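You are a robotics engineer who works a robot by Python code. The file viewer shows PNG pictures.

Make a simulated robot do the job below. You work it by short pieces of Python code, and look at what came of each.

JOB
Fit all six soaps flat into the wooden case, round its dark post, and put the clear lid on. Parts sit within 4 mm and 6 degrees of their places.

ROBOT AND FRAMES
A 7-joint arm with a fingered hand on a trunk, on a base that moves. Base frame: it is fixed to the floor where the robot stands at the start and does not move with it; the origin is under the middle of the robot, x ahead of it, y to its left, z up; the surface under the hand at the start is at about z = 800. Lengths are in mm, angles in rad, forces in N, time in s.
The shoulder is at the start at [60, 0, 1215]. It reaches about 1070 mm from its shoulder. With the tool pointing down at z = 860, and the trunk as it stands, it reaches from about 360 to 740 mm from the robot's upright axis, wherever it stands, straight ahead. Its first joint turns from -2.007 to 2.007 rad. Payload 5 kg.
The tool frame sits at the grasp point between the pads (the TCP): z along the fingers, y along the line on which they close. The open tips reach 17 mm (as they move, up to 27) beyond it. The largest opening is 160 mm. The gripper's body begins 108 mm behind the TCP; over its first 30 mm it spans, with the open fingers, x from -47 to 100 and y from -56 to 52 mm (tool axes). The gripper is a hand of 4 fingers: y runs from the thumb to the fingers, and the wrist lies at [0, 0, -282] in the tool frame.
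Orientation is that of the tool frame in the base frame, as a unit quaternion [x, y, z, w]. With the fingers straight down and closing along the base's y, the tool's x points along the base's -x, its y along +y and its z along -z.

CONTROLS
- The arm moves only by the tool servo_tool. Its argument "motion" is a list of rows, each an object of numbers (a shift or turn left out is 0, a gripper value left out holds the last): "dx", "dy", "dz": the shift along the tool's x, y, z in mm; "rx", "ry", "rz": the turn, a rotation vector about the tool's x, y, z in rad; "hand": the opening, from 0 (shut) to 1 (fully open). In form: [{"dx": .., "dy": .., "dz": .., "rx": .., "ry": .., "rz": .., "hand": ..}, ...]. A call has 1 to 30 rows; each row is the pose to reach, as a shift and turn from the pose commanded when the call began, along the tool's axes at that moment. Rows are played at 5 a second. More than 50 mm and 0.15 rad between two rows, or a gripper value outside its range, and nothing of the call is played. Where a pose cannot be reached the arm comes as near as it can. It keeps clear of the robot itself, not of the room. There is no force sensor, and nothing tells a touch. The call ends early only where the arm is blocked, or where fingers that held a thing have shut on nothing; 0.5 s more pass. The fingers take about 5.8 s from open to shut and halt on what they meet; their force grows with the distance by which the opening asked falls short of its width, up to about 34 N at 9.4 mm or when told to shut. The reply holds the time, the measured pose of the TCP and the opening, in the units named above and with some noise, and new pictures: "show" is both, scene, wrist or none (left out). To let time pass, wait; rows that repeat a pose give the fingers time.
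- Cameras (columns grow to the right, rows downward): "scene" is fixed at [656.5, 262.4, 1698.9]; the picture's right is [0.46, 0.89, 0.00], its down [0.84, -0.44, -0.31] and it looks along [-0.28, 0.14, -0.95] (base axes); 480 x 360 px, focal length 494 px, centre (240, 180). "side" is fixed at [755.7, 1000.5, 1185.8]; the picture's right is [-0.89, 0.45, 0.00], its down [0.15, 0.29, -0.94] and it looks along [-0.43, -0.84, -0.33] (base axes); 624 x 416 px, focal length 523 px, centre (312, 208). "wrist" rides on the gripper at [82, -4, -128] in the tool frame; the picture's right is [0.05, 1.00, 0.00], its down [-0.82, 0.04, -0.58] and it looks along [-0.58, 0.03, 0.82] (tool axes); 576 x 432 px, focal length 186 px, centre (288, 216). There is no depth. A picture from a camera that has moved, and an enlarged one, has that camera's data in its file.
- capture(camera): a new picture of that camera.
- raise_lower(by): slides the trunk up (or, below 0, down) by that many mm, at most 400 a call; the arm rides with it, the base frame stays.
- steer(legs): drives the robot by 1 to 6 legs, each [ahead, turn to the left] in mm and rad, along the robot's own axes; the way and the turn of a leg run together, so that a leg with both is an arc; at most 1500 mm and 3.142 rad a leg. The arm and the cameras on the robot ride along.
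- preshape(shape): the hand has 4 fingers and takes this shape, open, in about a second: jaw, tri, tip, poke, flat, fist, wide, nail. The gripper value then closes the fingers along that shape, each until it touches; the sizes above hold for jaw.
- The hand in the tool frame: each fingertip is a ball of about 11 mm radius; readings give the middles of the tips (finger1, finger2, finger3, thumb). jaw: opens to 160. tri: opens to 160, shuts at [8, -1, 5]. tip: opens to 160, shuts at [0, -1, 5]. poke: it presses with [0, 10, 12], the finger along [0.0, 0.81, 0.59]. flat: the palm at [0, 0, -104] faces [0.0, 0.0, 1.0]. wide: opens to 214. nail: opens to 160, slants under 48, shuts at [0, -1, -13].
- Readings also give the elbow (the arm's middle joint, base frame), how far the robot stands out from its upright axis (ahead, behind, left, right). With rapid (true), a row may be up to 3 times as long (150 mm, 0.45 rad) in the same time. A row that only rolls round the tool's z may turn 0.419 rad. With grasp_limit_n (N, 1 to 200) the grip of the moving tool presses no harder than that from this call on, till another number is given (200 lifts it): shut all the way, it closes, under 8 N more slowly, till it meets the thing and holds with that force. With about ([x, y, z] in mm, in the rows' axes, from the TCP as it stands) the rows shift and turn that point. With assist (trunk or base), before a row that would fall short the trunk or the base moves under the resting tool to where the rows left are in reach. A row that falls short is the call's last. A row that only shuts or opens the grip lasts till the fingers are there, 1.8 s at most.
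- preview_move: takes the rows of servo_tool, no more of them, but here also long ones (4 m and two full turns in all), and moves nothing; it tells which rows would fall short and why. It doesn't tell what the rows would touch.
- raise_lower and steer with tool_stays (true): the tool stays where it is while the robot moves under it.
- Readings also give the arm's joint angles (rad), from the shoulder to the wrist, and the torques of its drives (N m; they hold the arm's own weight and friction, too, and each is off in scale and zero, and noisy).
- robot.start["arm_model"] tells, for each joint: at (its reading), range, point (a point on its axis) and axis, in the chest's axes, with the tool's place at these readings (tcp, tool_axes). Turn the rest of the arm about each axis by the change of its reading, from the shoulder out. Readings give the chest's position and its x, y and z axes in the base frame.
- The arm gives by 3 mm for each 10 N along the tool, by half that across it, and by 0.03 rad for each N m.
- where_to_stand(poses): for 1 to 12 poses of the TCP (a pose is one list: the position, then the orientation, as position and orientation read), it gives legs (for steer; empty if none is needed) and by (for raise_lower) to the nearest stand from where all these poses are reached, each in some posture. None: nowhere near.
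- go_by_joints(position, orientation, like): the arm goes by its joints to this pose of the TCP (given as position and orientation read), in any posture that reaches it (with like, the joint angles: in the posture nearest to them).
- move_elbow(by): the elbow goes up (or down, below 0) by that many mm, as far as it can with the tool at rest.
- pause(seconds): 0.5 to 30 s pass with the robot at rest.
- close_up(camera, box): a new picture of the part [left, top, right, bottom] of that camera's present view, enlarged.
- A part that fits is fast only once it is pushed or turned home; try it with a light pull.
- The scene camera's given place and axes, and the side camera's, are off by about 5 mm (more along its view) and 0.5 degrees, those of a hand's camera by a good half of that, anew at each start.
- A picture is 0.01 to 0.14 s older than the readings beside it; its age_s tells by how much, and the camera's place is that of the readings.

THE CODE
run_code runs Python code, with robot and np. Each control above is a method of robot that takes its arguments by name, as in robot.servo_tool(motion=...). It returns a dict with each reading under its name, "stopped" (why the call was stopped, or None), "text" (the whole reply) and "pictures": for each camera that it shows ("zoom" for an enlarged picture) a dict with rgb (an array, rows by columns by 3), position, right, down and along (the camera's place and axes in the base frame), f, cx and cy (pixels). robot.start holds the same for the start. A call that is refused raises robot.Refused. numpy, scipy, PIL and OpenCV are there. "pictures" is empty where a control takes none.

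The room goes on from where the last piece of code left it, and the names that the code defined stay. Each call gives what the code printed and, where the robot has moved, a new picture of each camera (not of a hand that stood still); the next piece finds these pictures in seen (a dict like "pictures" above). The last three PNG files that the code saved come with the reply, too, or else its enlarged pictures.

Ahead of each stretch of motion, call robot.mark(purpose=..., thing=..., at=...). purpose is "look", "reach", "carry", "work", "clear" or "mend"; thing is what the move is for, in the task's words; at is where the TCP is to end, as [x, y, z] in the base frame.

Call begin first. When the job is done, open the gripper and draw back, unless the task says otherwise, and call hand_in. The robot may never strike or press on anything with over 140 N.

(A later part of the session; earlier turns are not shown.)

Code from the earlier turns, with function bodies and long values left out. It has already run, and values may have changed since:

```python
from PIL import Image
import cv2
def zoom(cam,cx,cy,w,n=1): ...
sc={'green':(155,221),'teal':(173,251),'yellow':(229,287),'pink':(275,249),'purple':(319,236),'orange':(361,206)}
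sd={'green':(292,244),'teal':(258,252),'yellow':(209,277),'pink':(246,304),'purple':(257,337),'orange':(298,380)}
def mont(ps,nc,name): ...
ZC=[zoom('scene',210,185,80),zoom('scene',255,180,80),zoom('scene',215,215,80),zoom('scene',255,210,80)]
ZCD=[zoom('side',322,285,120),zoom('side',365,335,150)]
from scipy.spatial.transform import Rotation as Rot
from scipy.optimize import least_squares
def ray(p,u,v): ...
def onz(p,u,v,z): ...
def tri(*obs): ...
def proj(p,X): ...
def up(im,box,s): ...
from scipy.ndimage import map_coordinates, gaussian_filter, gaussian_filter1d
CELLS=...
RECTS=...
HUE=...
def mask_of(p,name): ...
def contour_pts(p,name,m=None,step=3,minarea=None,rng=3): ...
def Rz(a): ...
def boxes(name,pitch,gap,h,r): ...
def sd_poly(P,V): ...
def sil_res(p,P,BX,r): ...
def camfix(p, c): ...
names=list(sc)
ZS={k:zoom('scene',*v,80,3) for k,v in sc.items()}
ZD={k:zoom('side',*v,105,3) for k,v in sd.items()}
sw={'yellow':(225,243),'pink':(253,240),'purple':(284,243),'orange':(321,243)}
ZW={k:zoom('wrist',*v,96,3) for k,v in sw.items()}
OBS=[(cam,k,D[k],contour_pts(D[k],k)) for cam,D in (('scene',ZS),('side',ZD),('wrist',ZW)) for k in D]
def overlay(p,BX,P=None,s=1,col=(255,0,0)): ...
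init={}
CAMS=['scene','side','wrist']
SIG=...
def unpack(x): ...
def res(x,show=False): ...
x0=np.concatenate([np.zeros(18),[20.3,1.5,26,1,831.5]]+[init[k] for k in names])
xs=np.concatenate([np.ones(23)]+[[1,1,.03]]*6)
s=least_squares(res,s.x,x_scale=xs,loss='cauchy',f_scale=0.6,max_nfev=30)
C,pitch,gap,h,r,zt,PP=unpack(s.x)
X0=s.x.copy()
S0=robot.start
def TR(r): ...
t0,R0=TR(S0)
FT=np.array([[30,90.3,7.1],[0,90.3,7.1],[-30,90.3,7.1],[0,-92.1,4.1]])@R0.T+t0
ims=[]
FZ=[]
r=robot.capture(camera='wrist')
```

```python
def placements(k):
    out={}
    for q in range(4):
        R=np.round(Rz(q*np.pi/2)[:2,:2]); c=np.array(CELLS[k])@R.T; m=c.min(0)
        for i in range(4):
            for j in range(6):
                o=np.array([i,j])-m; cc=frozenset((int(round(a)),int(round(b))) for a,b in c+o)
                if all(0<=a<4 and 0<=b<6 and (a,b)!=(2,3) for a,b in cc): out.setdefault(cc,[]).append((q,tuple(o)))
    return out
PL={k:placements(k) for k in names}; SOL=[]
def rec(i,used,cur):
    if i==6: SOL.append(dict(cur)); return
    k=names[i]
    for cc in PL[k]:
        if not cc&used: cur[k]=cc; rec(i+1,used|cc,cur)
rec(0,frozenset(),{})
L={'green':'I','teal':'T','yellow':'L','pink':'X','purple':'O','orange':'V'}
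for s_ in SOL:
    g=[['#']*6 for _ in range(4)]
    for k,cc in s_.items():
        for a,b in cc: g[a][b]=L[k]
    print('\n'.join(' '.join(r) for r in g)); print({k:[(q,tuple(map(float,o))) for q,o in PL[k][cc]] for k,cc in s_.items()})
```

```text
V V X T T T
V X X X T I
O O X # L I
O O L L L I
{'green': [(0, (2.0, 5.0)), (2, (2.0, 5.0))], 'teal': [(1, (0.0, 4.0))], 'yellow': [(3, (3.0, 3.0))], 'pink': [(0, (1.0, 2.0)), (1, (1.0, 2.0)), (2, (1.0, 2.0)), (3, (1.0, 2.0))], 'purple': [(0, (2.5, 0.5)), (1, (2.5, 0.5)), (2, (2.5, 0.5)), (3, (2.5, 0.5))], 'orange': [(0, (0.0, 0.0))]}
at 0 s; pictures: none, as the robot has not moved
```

```python
CS=[zoom('scene',212,196,80,4),zoom('scene',252,180,80,4),zoom('scene',222,215,80,4),zoom('scene',255,200,80,4)]
CD=[zoom('side',322,285,108,4)]
CW=[zoom('wrist',243,195,96,4)]
Image.fromarray(up(CD[0]['rgb'],[0,20,624,380],3)).save('a.png')
Image.fromarray(up(CW[0]['rgb'],[50,60,520,380],3)).save('b.png')
def ortho(ps,c,cen,yaw,z,ex,ey,s=10):
    u=np.arange(-ex,ex,1/s)+.5/s; v=np.arange(-ey,ey,1/s)+.5/s
    U,V=np.meshgrid(u,v,indexing='ij'); X=np.stack([U,V,0*U],-1)@Rz(yaw).T+[cen[0],cen[1],z]
    acc=np.zeros(U.shape+(3,)); n=np.zeros(U.shape)
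    for p in ps:
        q=camfix(p,c) if c is not None else p
        uv=(proj(q,X)-0.5).astype(np.float32); H,W=p['rgb'].shape[:2]
        ok=(uv[...,0]>=0)&(uv[...,0]<=W-1)&(uv[...,1]>=0)&(uv[...,1]<=H-1)
        acc+=cv2.remap(p['rgb'],uv[...,0],uv[...,1],cv2.INTER_CUBIC,borderMode=cv2.BORDER_REPLICATE)*ok[...,None].astype(float); n+=ok
    return (acc/np.maximum(n,1)[...,None]).astype(np.uint8)
F=lambda p,c:camfix(p,C[c])
cor=np.array([tri((F(ZC[0],'scene'),139,219),(F(ZCD[0],'side'),312,58))[0],tri((F(ZC[2],'scene'),273,646-360),(F(ZCD[0],'side'),60,127))[0],tri((F(ZC[1],'scene'),862-480,262),(F(ZCD[0],'side'),304,307))[0],tri((F(ZC[1],'scene'),696-480,27),(F(ZCD[0],'side'),574,217))[0]])
print(cor,cor.mean(0))
Image.fromarray(ortho(CS,C['scene'],cor.mean(0),np.radians(6.3),cor[:,2].mean(),60,80)).save('c.png')
```

```text
[[388.94 314.78 836.97]
 [479.   324.59 836.53]
 [463.94 451.13 837.24]
 [374.45 441.85 838.27]] [426.58 383.09 837.25]
at 0 s; pictures: a.png, b.png, c.png
```

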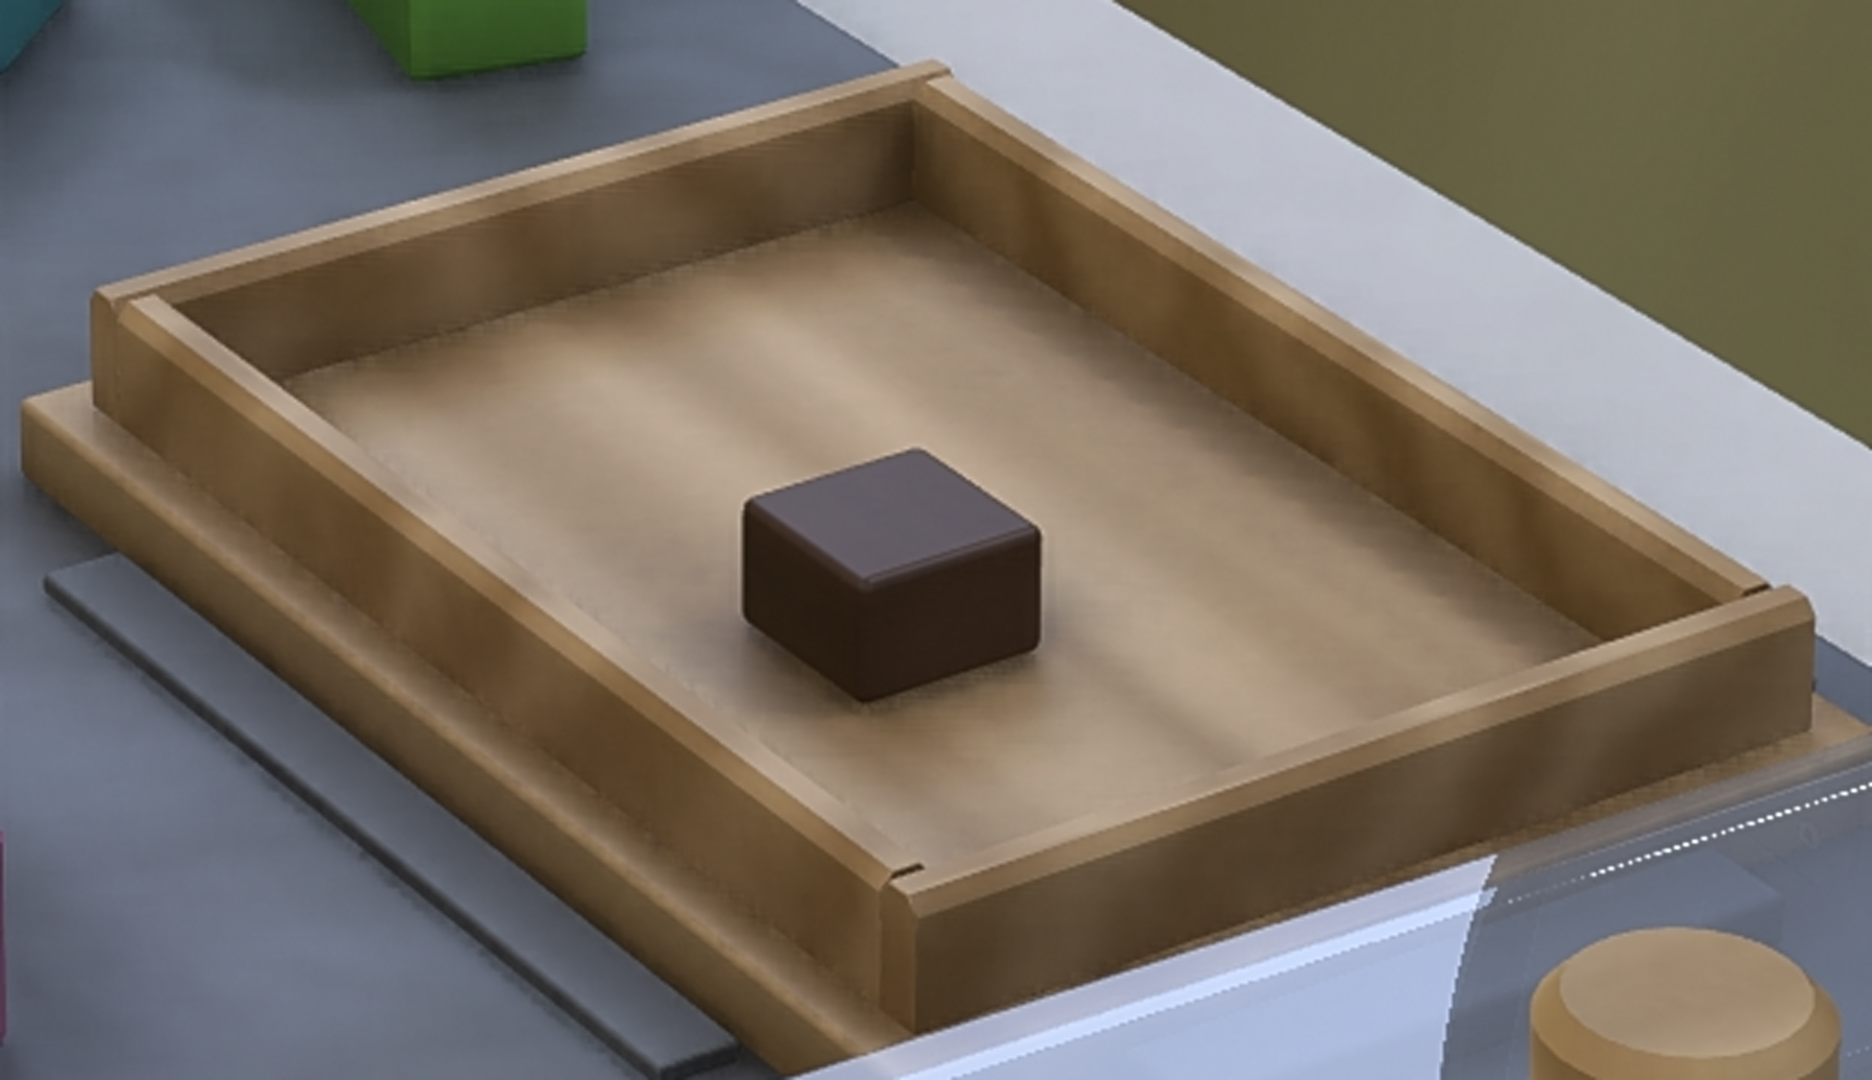

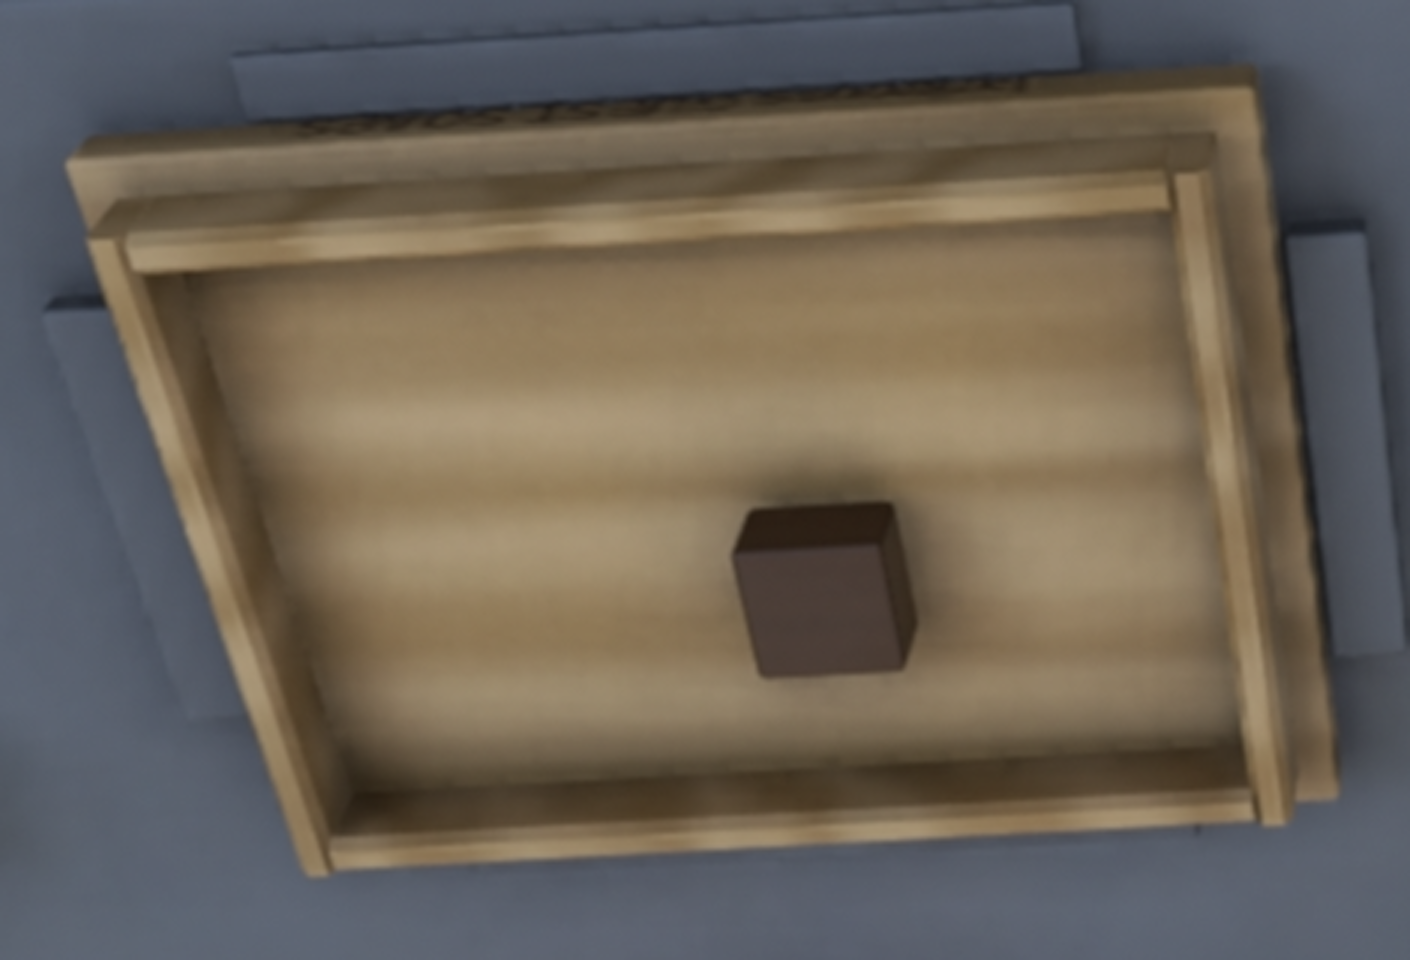

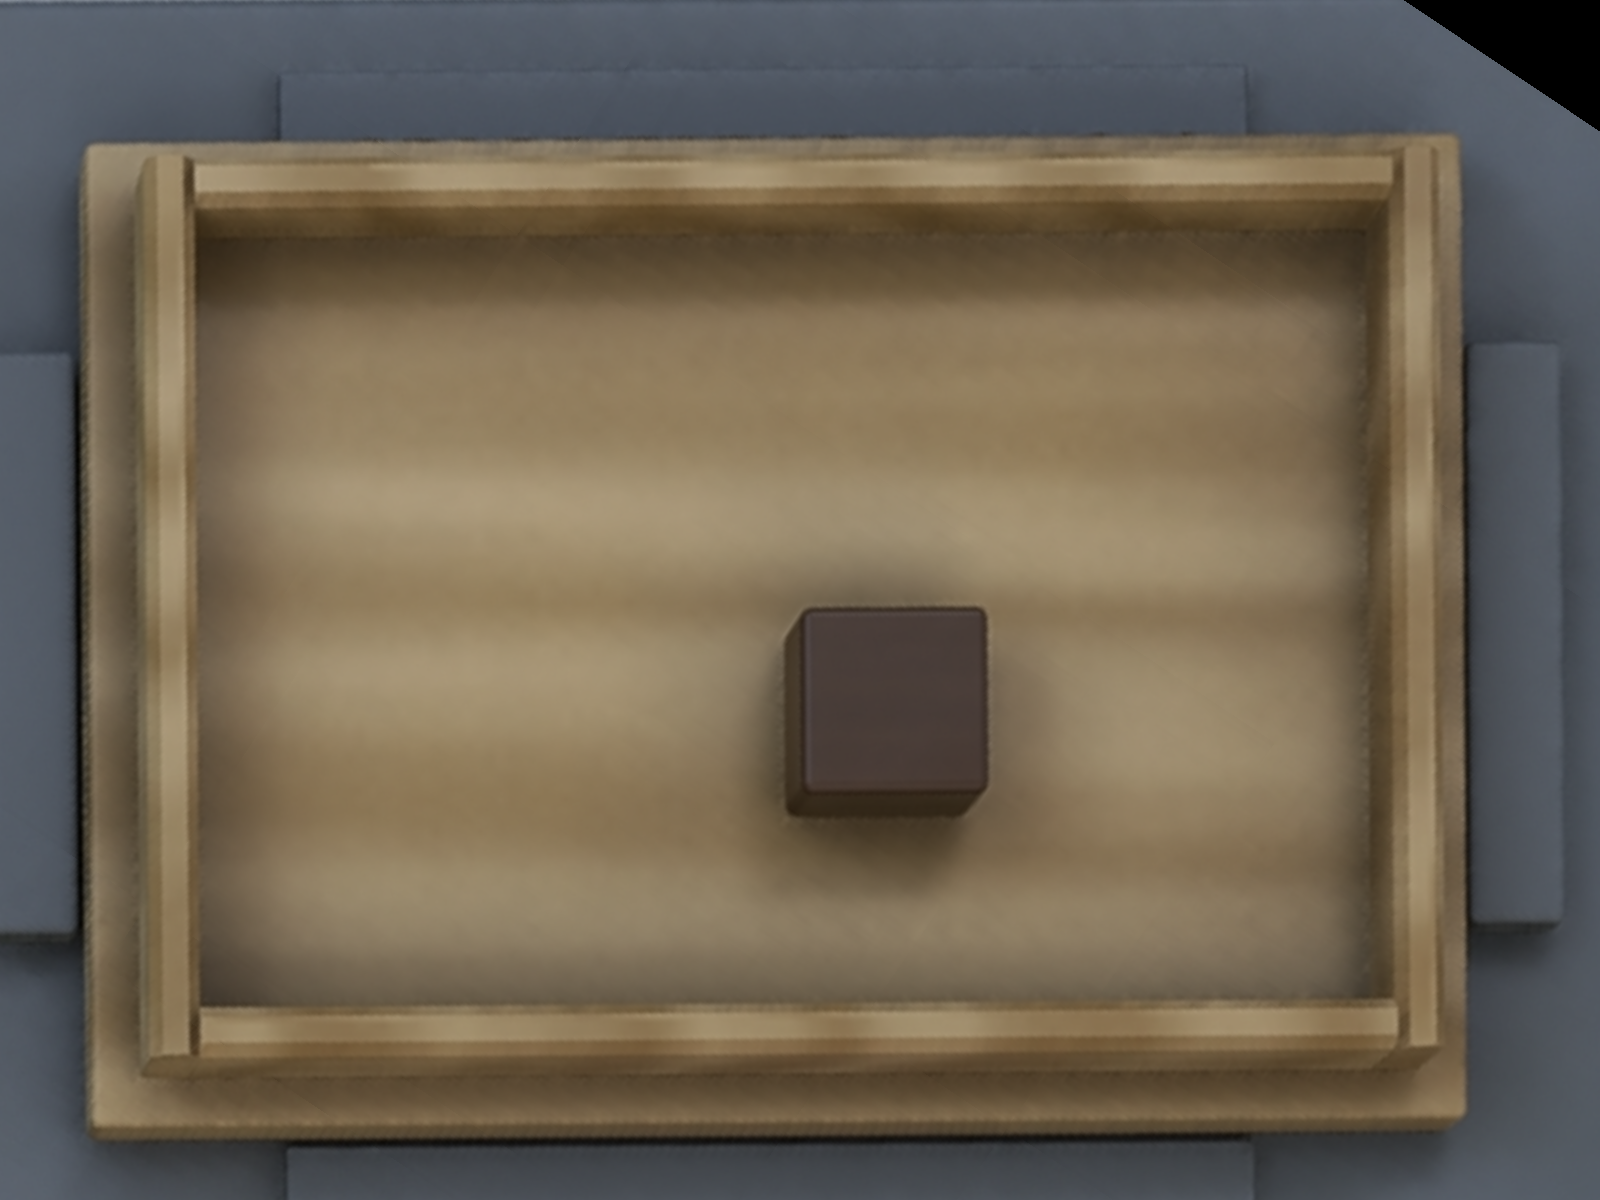

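```python
RD=np.diag([-1.,1,-1])
def Rpsi(deg): return Rz(np.radians(deg))@RD
CMD={'t':np.array([296.6,472.0,1059.2]),'R':Rpsi(0)}
def row(t,R,hand=None):
    d=CMD['R'].T@(np.array(t,float)-CMD['t']); rv=Rot.from_matrix(CMD['R'].T@R).as_rotvec()
    o=dict(zip(('dx','dy','dz','rx','ry','rz'),map(float,np.concatenate([d,rv]))))
    if hand is not None: o['hand']=float(hand)
    return o
seq=[('T',(465,235),48),('Tp',(400,410),96),('I',(403,228),84),('Ip',(431,432),6),('V',(555,575),18),('Vp',(410,330),-84)]
rows=[]
for n,xy,ps in seq:
    rows+=[row([*xy,900],Rpsi(ps)),row([*xy,843],Rpsi(ps)),row([*xy,900],Rpsi(ps))]
r=robot.preview_move(motion=rows); print(r)
Image.fromarray(ortho([zoom('scene',x,y,80,2) for x in (290,330,365) for y in (140,180,220,255)]+[ZS['pink']],C['scene'],(500,480),np.radians(6),841,150,150,4)).save('a.png')
```

```text
{'stopped': None, 'text': 'every row is in reach\nfingertips at the last pose, as now bent (base frame): [[496.0, 369.0, 893.0], [499.0, 339.0, 893.0], [503.0, 309.0, 893.0], [318.0, 320.0, 896.0]]', 'every row is in reach': '', 'fingertips at the last pose, as now bent (base frame)': [[496.0, 369.0, 893.0], [499.0, 339.0, 893.0], [503.0, 309.0, 893.0], [318.0, 320.0, 896.0]], 'pictures': {}}
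at 0 s; pictures: scene, wrist, side, a.png
```

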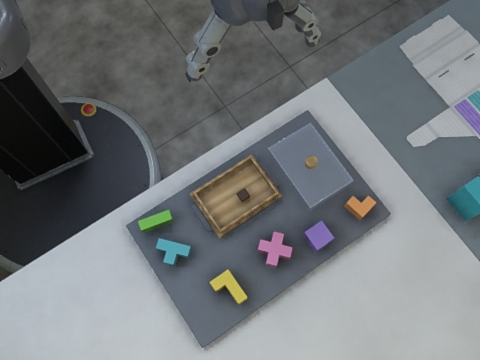

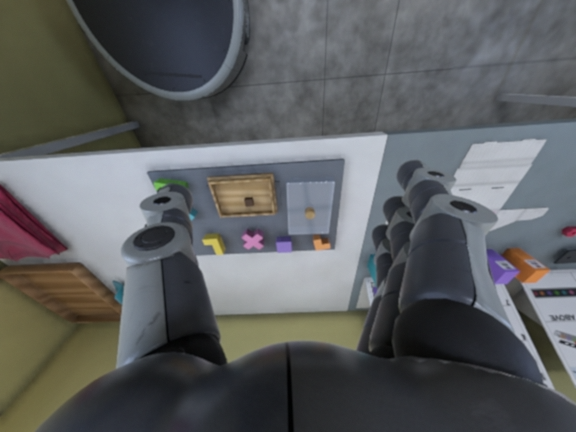

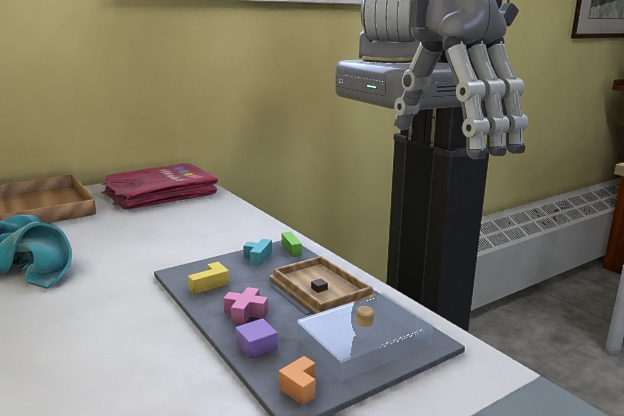

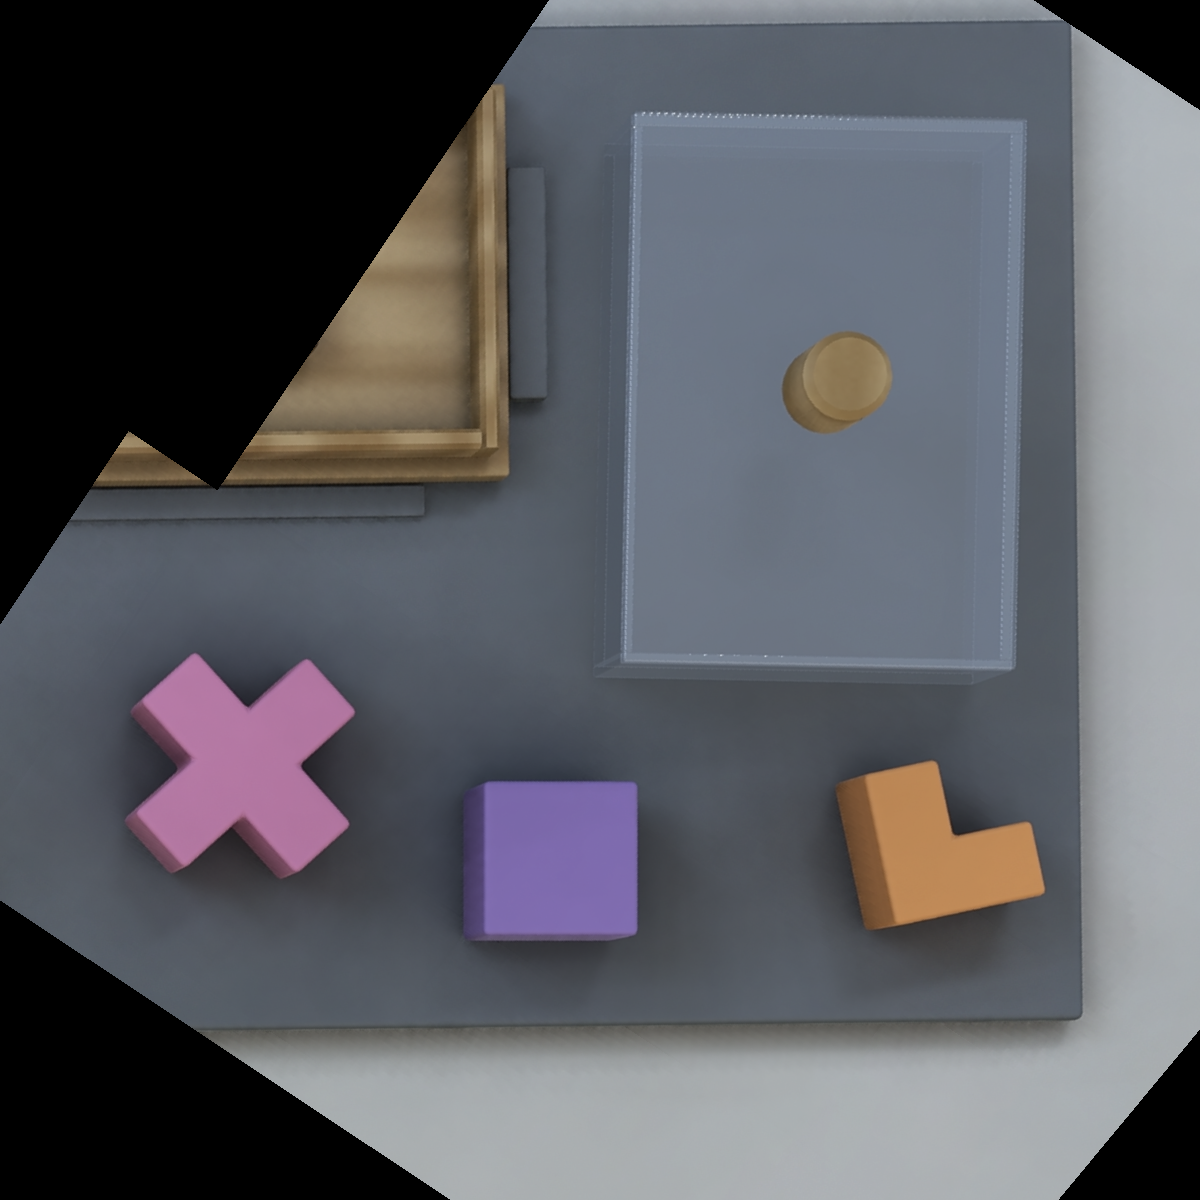

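```python
from scipy.spatial.transform import Slerp
CMD['hand']=1.0; LOG=[]
def play(poses,**kw):
    """poses: list of (t,R,hand)"""
    global LAST
    r=robot.servo_tool(motion=[row(*p) for p in poses],**kw)
    t,R,h=poses[-1]; CMD['t']=np.array(t,float); CMD['R']=R
    for p in poses:
        if p[2] is not None: CMD['hand']=p[2]
    LAST=r; tm,Rm=TR(r); LOG.append((dict(CMD),{k:v for k,v in r.items() if k!='pictures'}))
    print('stopped',r['stopped'],'| pos',tm,'err',tm-CMD['t'],'roterr(deg)',np.degrees(Rot.from_matrix(Rm@R.T).as_rotvec()),'gap',r['finger_gap'])
    print(' tips',r['fingertips'],'q',r['joint angles'],'trunk',r['trunk travel left (down, up)'])
    if r['stopped']: print(r['text'])
    return r
def ease(s,a=0.3):
    s=np.asarray(s,float); v=1/(1-a)
    return np.where(s<a,v*s*s/(2*a),np.where(s>1-a,1-v*(1-s)**2/(2*a),v*(s-a/2)))
def path(wps,R=None,hand=None,v=35,w=0.13,rad=25,turn=(0,1),hspan=(0,1),nmin=2):
    """polyline with rounded corners from the commanded pose; turn/hspan: share of the rows over which the hand turns/opens"""
    P=[CMD['t']]+[np.array(p,float) for p in wps]; Q=[P[0]]
    for a,b,c in zip(P,P[1:],P[2:]):
        ra=min(rad,np.linalg.norm(b-a)*.5); rc=min(rad,np.linalg.norm(c-b)*.5)
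        p0=b+(a-b)/np.linalg.norm(a-b)*ra; p1=b+(c-b)/np.linalg.norm(c-b)*rc
        Q+=[(1-u)**2*p0+2*u*(1-u)*b+u*u*p1 for u in np.linspace(0,1,12)]
    Q=np.array(Q+[P[-1]]); S=np.r_[0,np.cumsum(np.linalg.norm(np.diff(Q,axis=0),axis=1))]
    R=CMD['R'] if R is None else R; rv=Rot.from_matrix(R@CMD['R'].T).as_rotvec()
    n=int(np.ceil(max(nmin,S[-1]/v/0.7,np.linalg.norm(rv)/w/0.8/(turn[1]-turn[0])))); assert n<=30,n
    out=[]; h0=CMD['hand']
    for i in range(1,n+1):
        u=i/n; s=ease(u)*S[-1]; t=np.array([np.interp(s,S,Q[:,k]) for k in range(3)])
        f=float(ease(np.clip((u-turn[0])/(turn[1]-turn[0]),0,1),0.2))
        h=None if hand is None else h0+(hand-h0)*float(np.clip((u-hspan[0])/(hspan[1]-hspan[0]),0,1))
        out.append((t,Rot.from_rotvec(rv*f).as_matrix()@CMD['R'],h))
    return out
robot.mark(purpose='reach',thing='teal T-shaped soap',at=[470,229,845])
r=robot.preshape(shape='tip'); print(r['text'])
r=play(path([[470,229,935],[470,229,890]],Rpsi(48),hand=52/160,turn=(0,.85),hspan=(0,.85),nmin=24))
```

```text
clock: 0.9
position: [296.7, 472.5, 1059.1]
orientation: [0.0, 1.0, 0.0, 0.0]
finger_gap: 159.8
shape: tip
fingertips: [[30.6, 124.0, -14.6], [-0.1, 90.1, 6.9], [-30.2, 123.6, -14.0], [-0.2, -93.3, 4.0]]
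joint angles: [-0.731, 0.459, 0.466, 1.815, -0.543, 1.084, -0.557]
joint torques: [-0.13, -20.77, 3.6, -10.74, -0.05, -0.19, -0.11]
elbow: [198.0, 148.6, 1545.8]
trunk travel left (down, up): [-824.0, 166.0]
robot x, y, heading: [0.5, -1.8, 0.003]
stands out: [363.0, 302.0, 611.0, 345.0]
chest position: [-1.0, -0.0, 1215.4]
chest axes: [[1.0, 0.0, 0.0], [0.0, 1.0, -0.0002], [0.0, 0.0002, 1.0]]
stopped None | pos [470.3 228.9 889.2] err [ 0.3 -0.1 -0.8] roterr(deg) [-0.21 -0.09 -0.35] gap 52.9
 tips [[30.2, 123.3, -12.5], [0.3, 37.1, 5.7], [-30.0, 122.9, -13.8], [0.1, -39.0, 4.2]] q [-0.145, 0.674, 0.426, 2.054, -0.703, 0.607, -1.588] trunk [-824.0, 166.0]
at 6 s; pictures: scene, wrist, side
```

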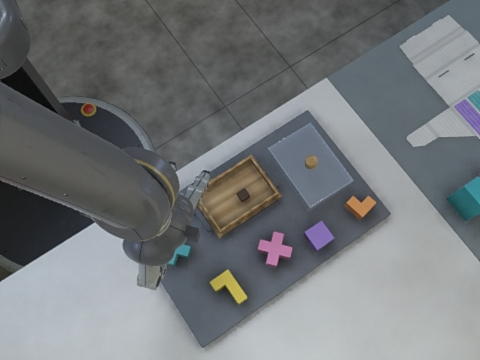

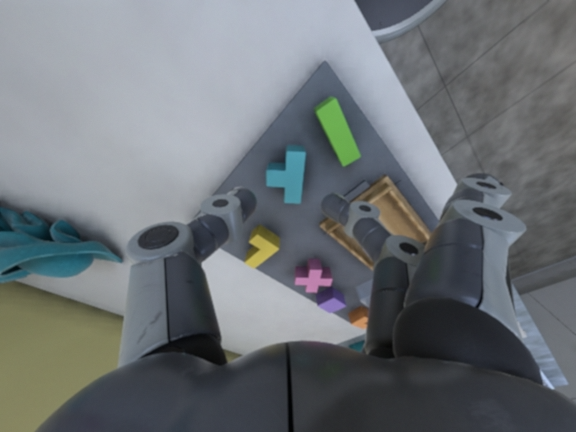

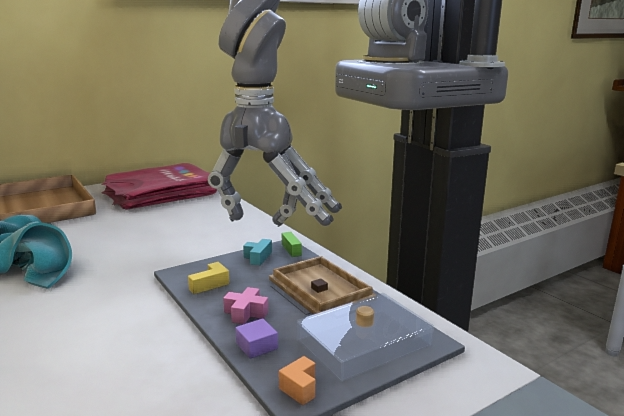

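```python
def wz(X,w=96,n=2,cam='wrist'):
    p=robot.capture(camera=cam)['pictures'][cam]; uv=proj(camfix(p,C[cam]),X); return zoom(cam,*uv,w,n)
OBS2=[]
for k in ['teal','green','yellow','pink','purple']:
    p=wz([*PP[k][:2],828]); OBS2.append(('wrist',k,p,contour_pts(p,k)))
S1=LAST; t1,R1=TR(S1)
tipW=[wz(t1+R1@[0,37,6]),wz(t1+R1@[0,-39,4])]; tipD=wz(t1,105,3,'side')
mont([o[2] for o in OBS2[:4]],2,'a.png')
def drawtips(q,t,R,tips,rads,s=2):
    im=cv2.resize(q['rgb'],None,fx=s,fy=s,interpolation=cv2.INTER_CUBIC)
    for X,rr in zip(tips,rads):
        X=t+R@np.array(X,float); d=X-q['position']; d/=np.linalg.norm(d); a=np.cross(d,[0.3,0.2,1]);a/=np.linalg.norm(a);b=np.cross(d,a)
        th=np.linspace(0,6.283,60)[:,None]; V=proj(q,X+rr*(np.cos(th)*a+np.sin(th)*b))*s-.5
        cv2.polylines(im,[(V*16).astype(np.int32)],True,(255,0,0),1,cv2.LINE_AA,4)
    return im
tp=[[0,37.1,6],[0,-39,4]]
mont([drawtips(p,t1,R1,tp,[11,13],1.5) for p in tipW],2,'b.png')
Image.fromarray(drawtips(tipD,t1,R1,tp,[11,13],2.5)).save('c.png')
```

```text
at 6 s; pictures: a.png, b.png, c.png
```

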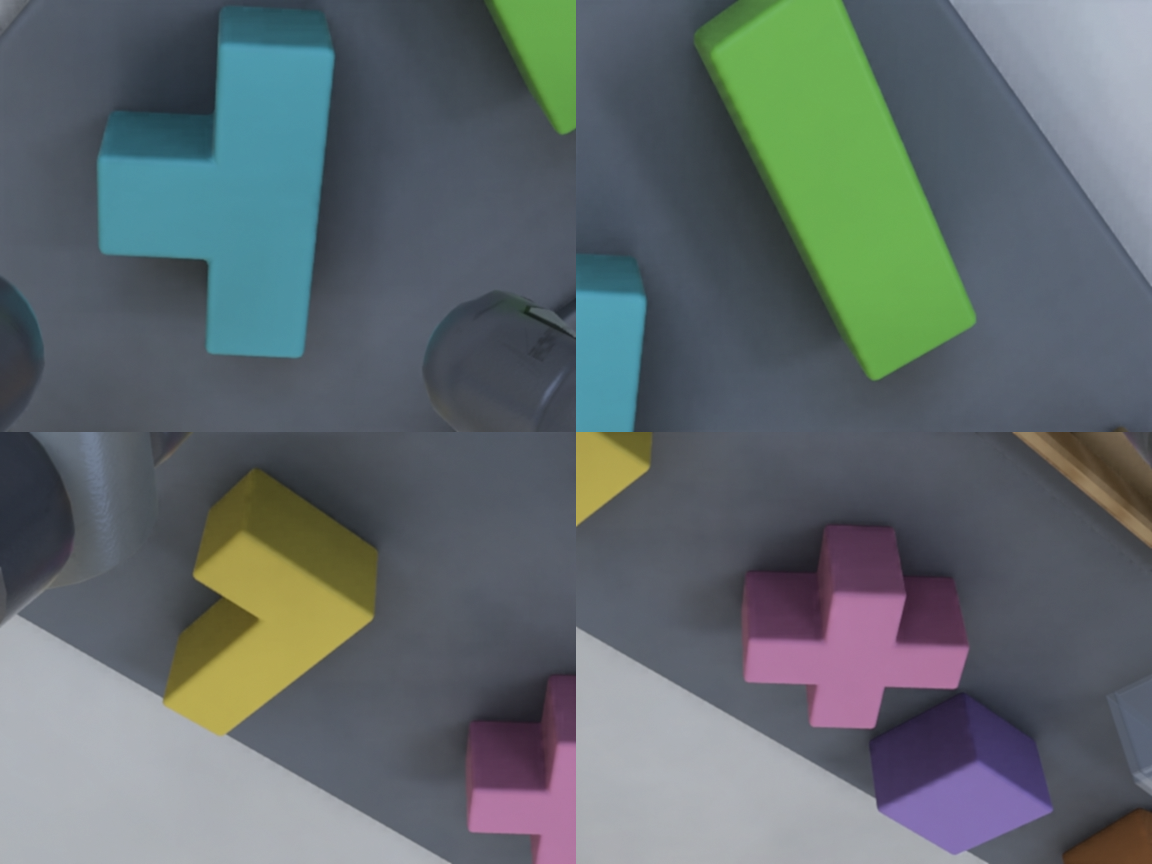

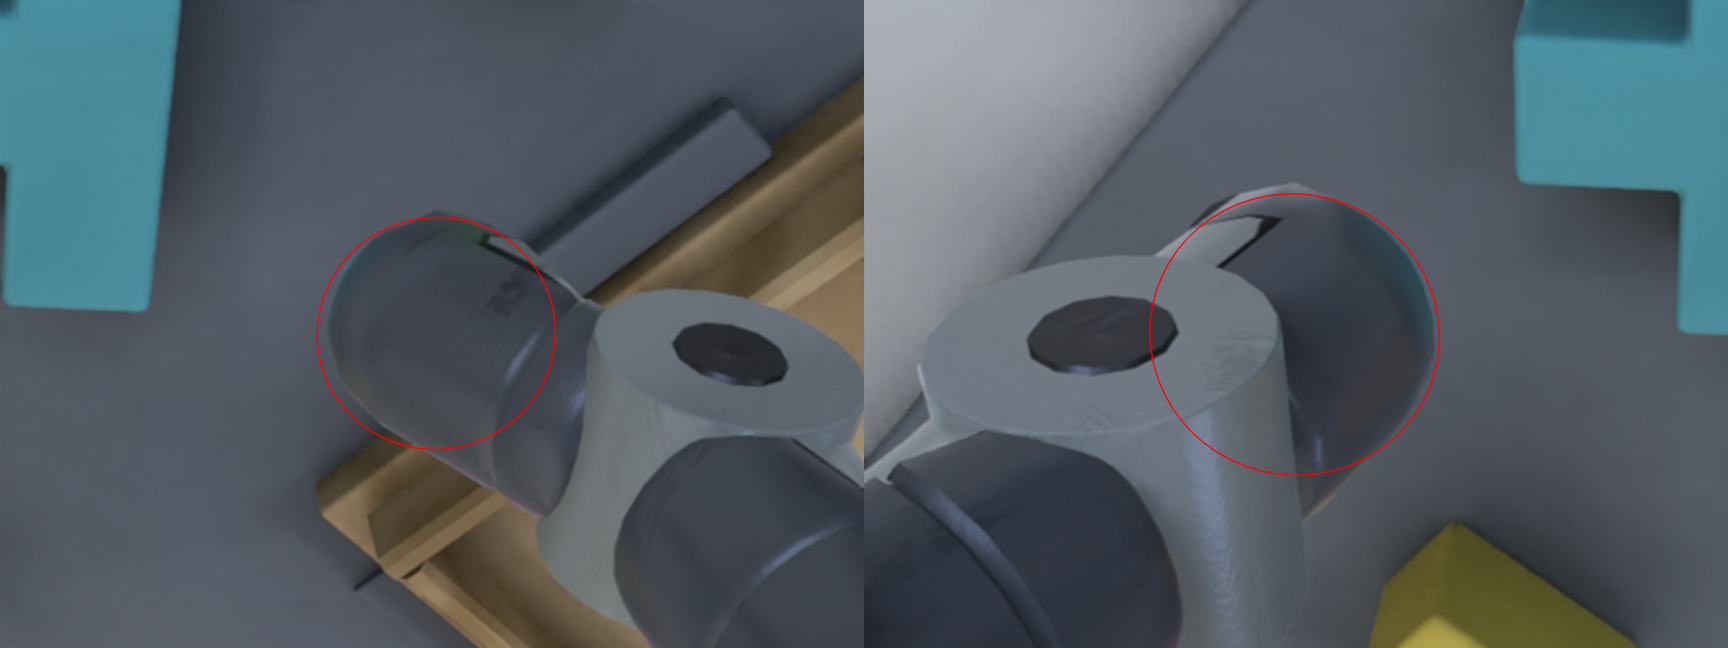

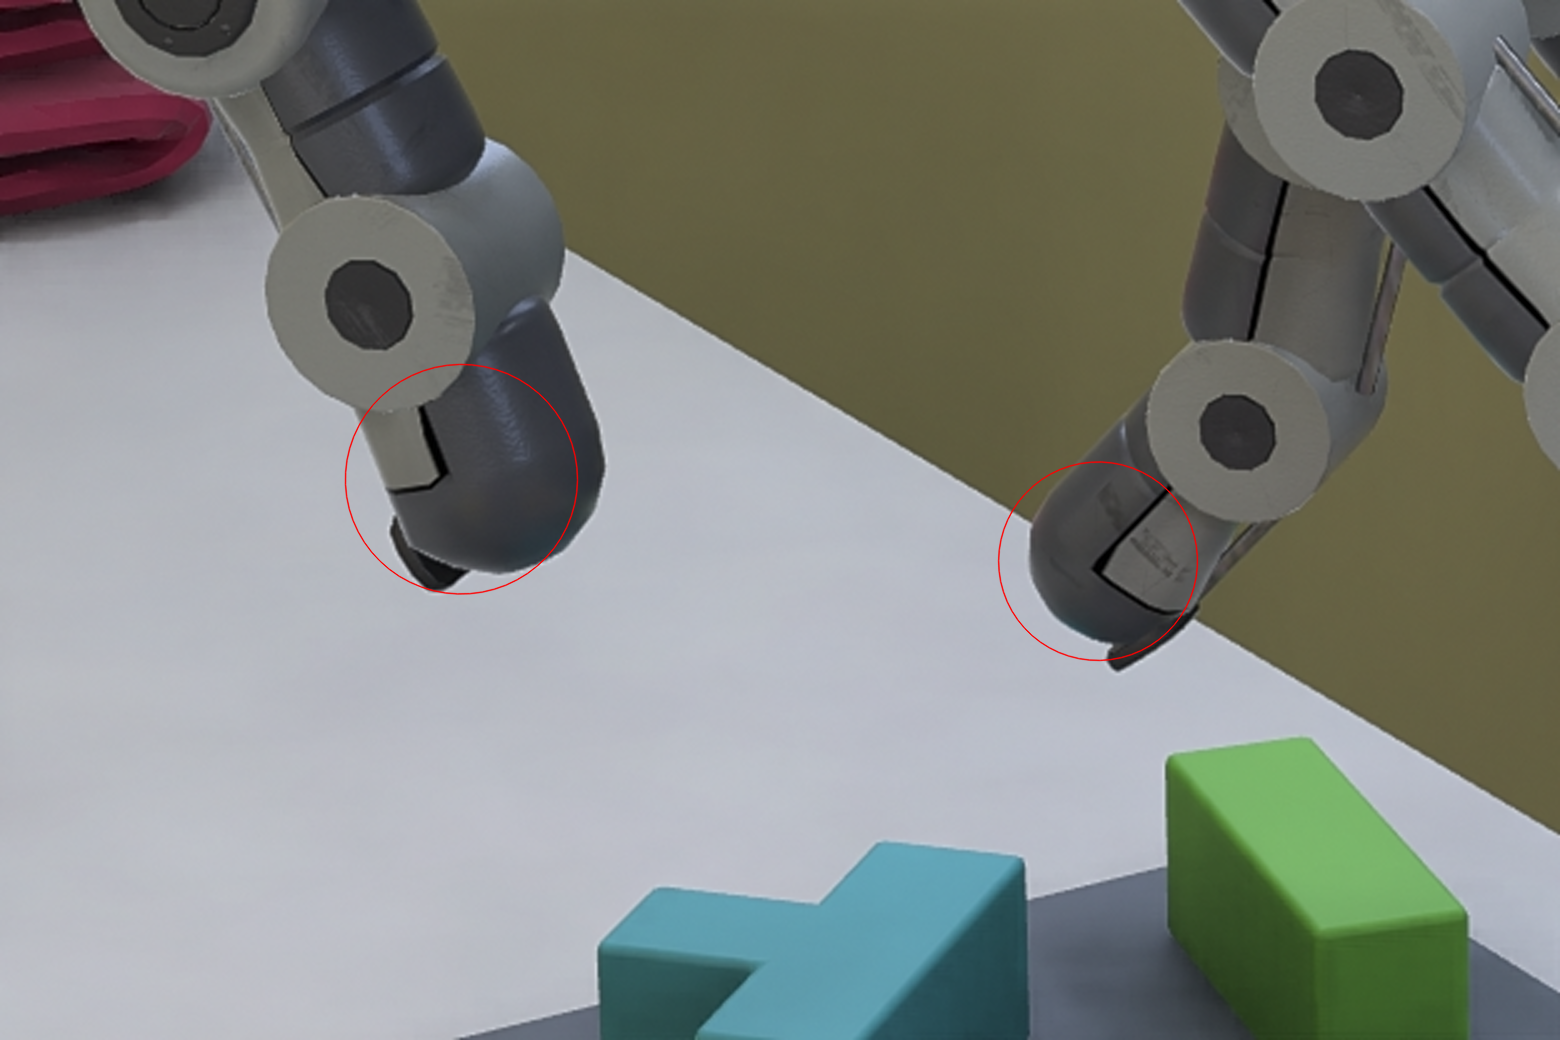

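```python
def wood_mask(p):
    hsv=cv2.cvtColor(cv2.GaussianBlur(p['rgb'],(0,0),0.8),cv2.COLOR_RGB2HSV)
    m=(((hsv[...,0]<=26)|(hsv[...,0]>=177))&(hsv[...,1]>=35)).astype(np.uint8)
    return cv2.morphologyEx(cv2.morphologyEx(m,cv2.MORPH_OPEN,np.ones((3,3),np.uint8)),cv2.MORPH_CLOSE,np.ones((5,5),np.uint8))
def post_mask(p,uv):
    im=cv2.GaussianBlur(p['rgb'],(0,0),0.8).astype(int)
    m=((im[...,1]<50)|((im[...,1]-im[...,2]<12)&(im[...,1]<115))).astype(np.uint8)
    m=cv2.morphologyEx(m,cv2.MORPH_CLOSE,np.ones((5,5),np.uint8))
    n,lab=cv2.connectedComponents(m); return (lab==lab[int(uv[1]),int(uv[0])]).astype(np.uint8)
def bx(x0,x1,y0,y1,z0,z1): return np.array([[x,y,z] for x in (x0,x1) for y in (y0,y1) for z in (z0,z1)],float)
def case_lines(D):
    # edges of the rim's flat top and of its chamfers; origin: middle of the floor
    ix,iy,wt,wh,ch,cv_=D; Ls=[]
    for sgn in (-1,1):
        for off,z,nrm in ((ch,wh,0),(wt-ch,wh,0),(0,wh-cv_,-1),(wt,wh-cv_,1)):
            Ls.append((np.array([sgn*(ix+off),-iy+2,z]),np.array([sgn*(ix+off),iy-2,z]),np.array([sgn*nrm,0,0])))
            Ls.append((np.array([-ix+2,sgn*(iy+off),z]),np.array([ix-2,sgn*(iy+off),z]),np.array([0,sgn*nrm,0])))
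    return Ls
POSTOBS=[]
for cam,p in (('scene',CS[3]),('side',CD[0]),('wrist',CW[0])):
    uv=proj(camfix(p,C[cam]),[435.3,394,837]); POSTOBS.append((cam,'post',p,contour_pts(p,'post',post_mask(p,uv))))
def tipobs(cam,p,t,R,X,uv): return (cam,p,t+R@np.array(X,float),np.array(uv,float))
TO=[]
for X in tp:
    TO.append(tipobs('side',tipD,t1,R1,X,proj(tipD,t1+R1@X)+np.array([28.5,-16])/2.5))
for X,p in zip(tp,tipW):
    TO.append(tipobs('wrist',p,t1,R1,X,proj(p,t1+R1@X)+np.array([2.5,-6])/1.5))
TO+=[tipobs('side',FZ[2][1],t0,R0,[0,90.3,7],(323,211)),tipobs('side',FZ[3][1],t0,R0,[0,-92.6,4],(945-624,216)),
     tipobs('scene',FZ[0][1],t0,R0,[-30,90.3,7],(276,245)),tipobs('scene',FZ[1][1],t0,R0,[0,-92.6,4],(221,162))]
ALL=[(cam,k,p,P,0 if cam=='wrist' else None) for cam,k,p,P in OBS+POSTOBS]+[(cam,k,p,P,1) for cam,k,p,P in OBS2]
SS=np.array([.3,.3,.3,.001,.001,.001]); NS=2
def res2(x,show=False):
    C,pitch,gap,h,r,zt,PP=unpack(x); po=x[41:47]; st=x[47:].reshape(-1,6)*SS; out=[]
    for cam,k,p,P,si in ALL:
        q=camfix(p,C[cam]+(st[si] if si is not None else 0))
        if k=='post': BX=[b@Rz(po[2]).T+[po[0],po[1],zt+po[3]] for b in boxes(k,pitch,po[4],po[5],r)]
        else: BX=[b@Rz(PP[k][2]).T+[PP[k][0],PP[k][1],zt] for b in boxes(k,pitch,gap,h,r)]
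        e=sil_res(q,P[::2],BX,r); out.append(e*0.5)
        if show: print(cam,k,si,len(e),np.round(np.median(e),2),np.round(np.median(np.abs(e)),2))
    pri=[x[:18],x[47:]]
    for cam,p,X,uv in TO:
        e=proj(camfix(p,C[cam]),X)-uv; pri.append(e/3)
        if show: print('tip',cam,e)
    pri=np.concatenate(pri)
    return np.concatenate(out+[pri*0.1]*36)
x0=np.concatenate([X0,[435.3,394,0.11,-4,1.3,12],np.zeros(6*NS)])
xs2=np.concatenate([xs,[1,1,.03,1,1,1],np.ones(6*NS)])
s=least_squares(res2,x0,x_scale=xs2,loss='soft_l1',f_scale=3,max_nfev=25)
s=least_squares(res2,s.x,x_scale=xs2,loss='cauchy',f_scale=0.6,max_nfev=25)
res2(s.x,True); C,pitch,gap,h,r,zt,PP=unpack(s.x); X1=s.x.copy()
print(s.x[:18].reshape(3,6),s.x[47:]); print(pitch,gap,h,r,zt,'post',s.x[41:47],np.degrees(s.x[43]))
for k in names: print(k,PP[k][:2],np.degrees(PP[k][2]))
```

```text
scene green None 84 -0.13 0.15
scene teal None 104 -0.0 0.16
scene yellow None 93 0.17 0.2
scene pink None 124 0.04 0.13
scene purple None 75 0.05 0.13
scene orange None 68 0.01 0.14
side green None 66 -0.09 0.24
side teal None 87 -0.29 0.33
side yellow None 113 -0.3 0.36
side pink None 135 -0.17 0.33
side purple None 118 -0.09 0.3
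side orange None 123 0.22 0.39
wrist yellow 0 69 0.25 0.26
wrist pink 0 77 -0.14 0.33
wrist purple 0 59 -0.21 0.24
wrist orange 0 57 0.1 0.18
scene post None 35 -0.05 0.32
side post None 51 0.02 0.11
wrist post 0 33 -0.12 0.15
wrist teal 1 179 -0.01 0.29
wrist green 1 135 0.29 0.36
wrist yellow 1 107 -0.08 0.27
wrist pink 1 128 -0.04 0.23
wrist purple 1 81 -0.05 0.3
tip side [0.14 3.58]
tip side [1.36 2.66]
tip wrist [7.84 0.88]
tip wrist [-2.07  0.46]
tip side [-2.68  1.17]
tip side [-0.48 -2.79]
tip scene [-2.28  0.64]
tip scene [-3.81  1.27]
[[-0.59  1.35 -1.16 -0.39  1.58  0.65]
 [-1.06  0.4  -0.92  0.15  0.04 -0.78]
 [-0.26 -0.14  1.12 -1.   -0.31 -0.07]] [-1.22 -0.56  0.12  1.18 -1.24  0.05  0.06  0.21  0.51 -1.33  0.51 -0.11]
19.98946617323205 0.8641104630729058 23.811420110353282 1.4085915768716213 833.1775596058812 post [437.55 390.25   0.12  -3.81   0.93  12.19] 6.955819024732444
green [407.67 225.8 ] -96.22982507272634
teal [467.6  233.45] 47.94795110260926
yellow [577.41 296.4 ] 7.593071616179128
pink [553.28 392.86] 48.04407330996766
purple [569.09 474.74] 5.887445959903338
orange [565.22 567.06] 108.08250062849086
at 6 s; pictures: none, as the robot has not moved
```

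```python
ZT=833.2
def ppos(k,loc): return np.r_[PP[k][:2],ZT]+Rz(PP[k][2])@np.array(loc,float)
g=ppos('teal',[0,-10,1.0])+[-0.2,0,0]; print(g)
r=play(path([[g[0],g[1],862],g],Rpsi(48.2),hand=48/160,v=16,turn=(0,.6)))
ims=[wz(g+[0,0,-5],128),wz(g,105,2,'side')]
r=play([(g,CMD['R'],0.0)],grasp_limit_n=9)
ims+=[wz(g+[0,0,-5],128),wz(g,105,2,'side')]
mont(ims,2,'a.png')
```

```text
[474.83 226.75 834.2 ]
stopped None | pos [474.6 227.8 834.3] err [-0.23  1.05  0.1 ] roterr(deg) [-0.21 -0.09 -0.04] gap 49.1
 tips [[30.0, 121.9, -11.7], [-0.3, 34.6, 5.9], [-29.1, 122.2, -11.8], [0.1, -36.7, 4.0]] q [-0.201, 0.796, 0.349, 2.016, -0.752, 0.504, -1.513] trunk [-824.0, 166.0]
stopped None | pos [474.6 227.8 834.1] err [-0.23  1.05 -0.1 ] roterr(deg) [-0.21 -0.09 -0.04] gap 35.4
 tips [[30.0, 110.6, -3.3], [-0.4, 28.0, 5.8], [-29.8, 110.7, -3.1], [0.0, -28.5, 3.8]] q [-0.201, 0.796, 0.347, 2.016, -0.752, 0.503, -1.513] trunk [-824.0, 166.0]
at 9 s; pictures: scene, wrist, side, a.png
```

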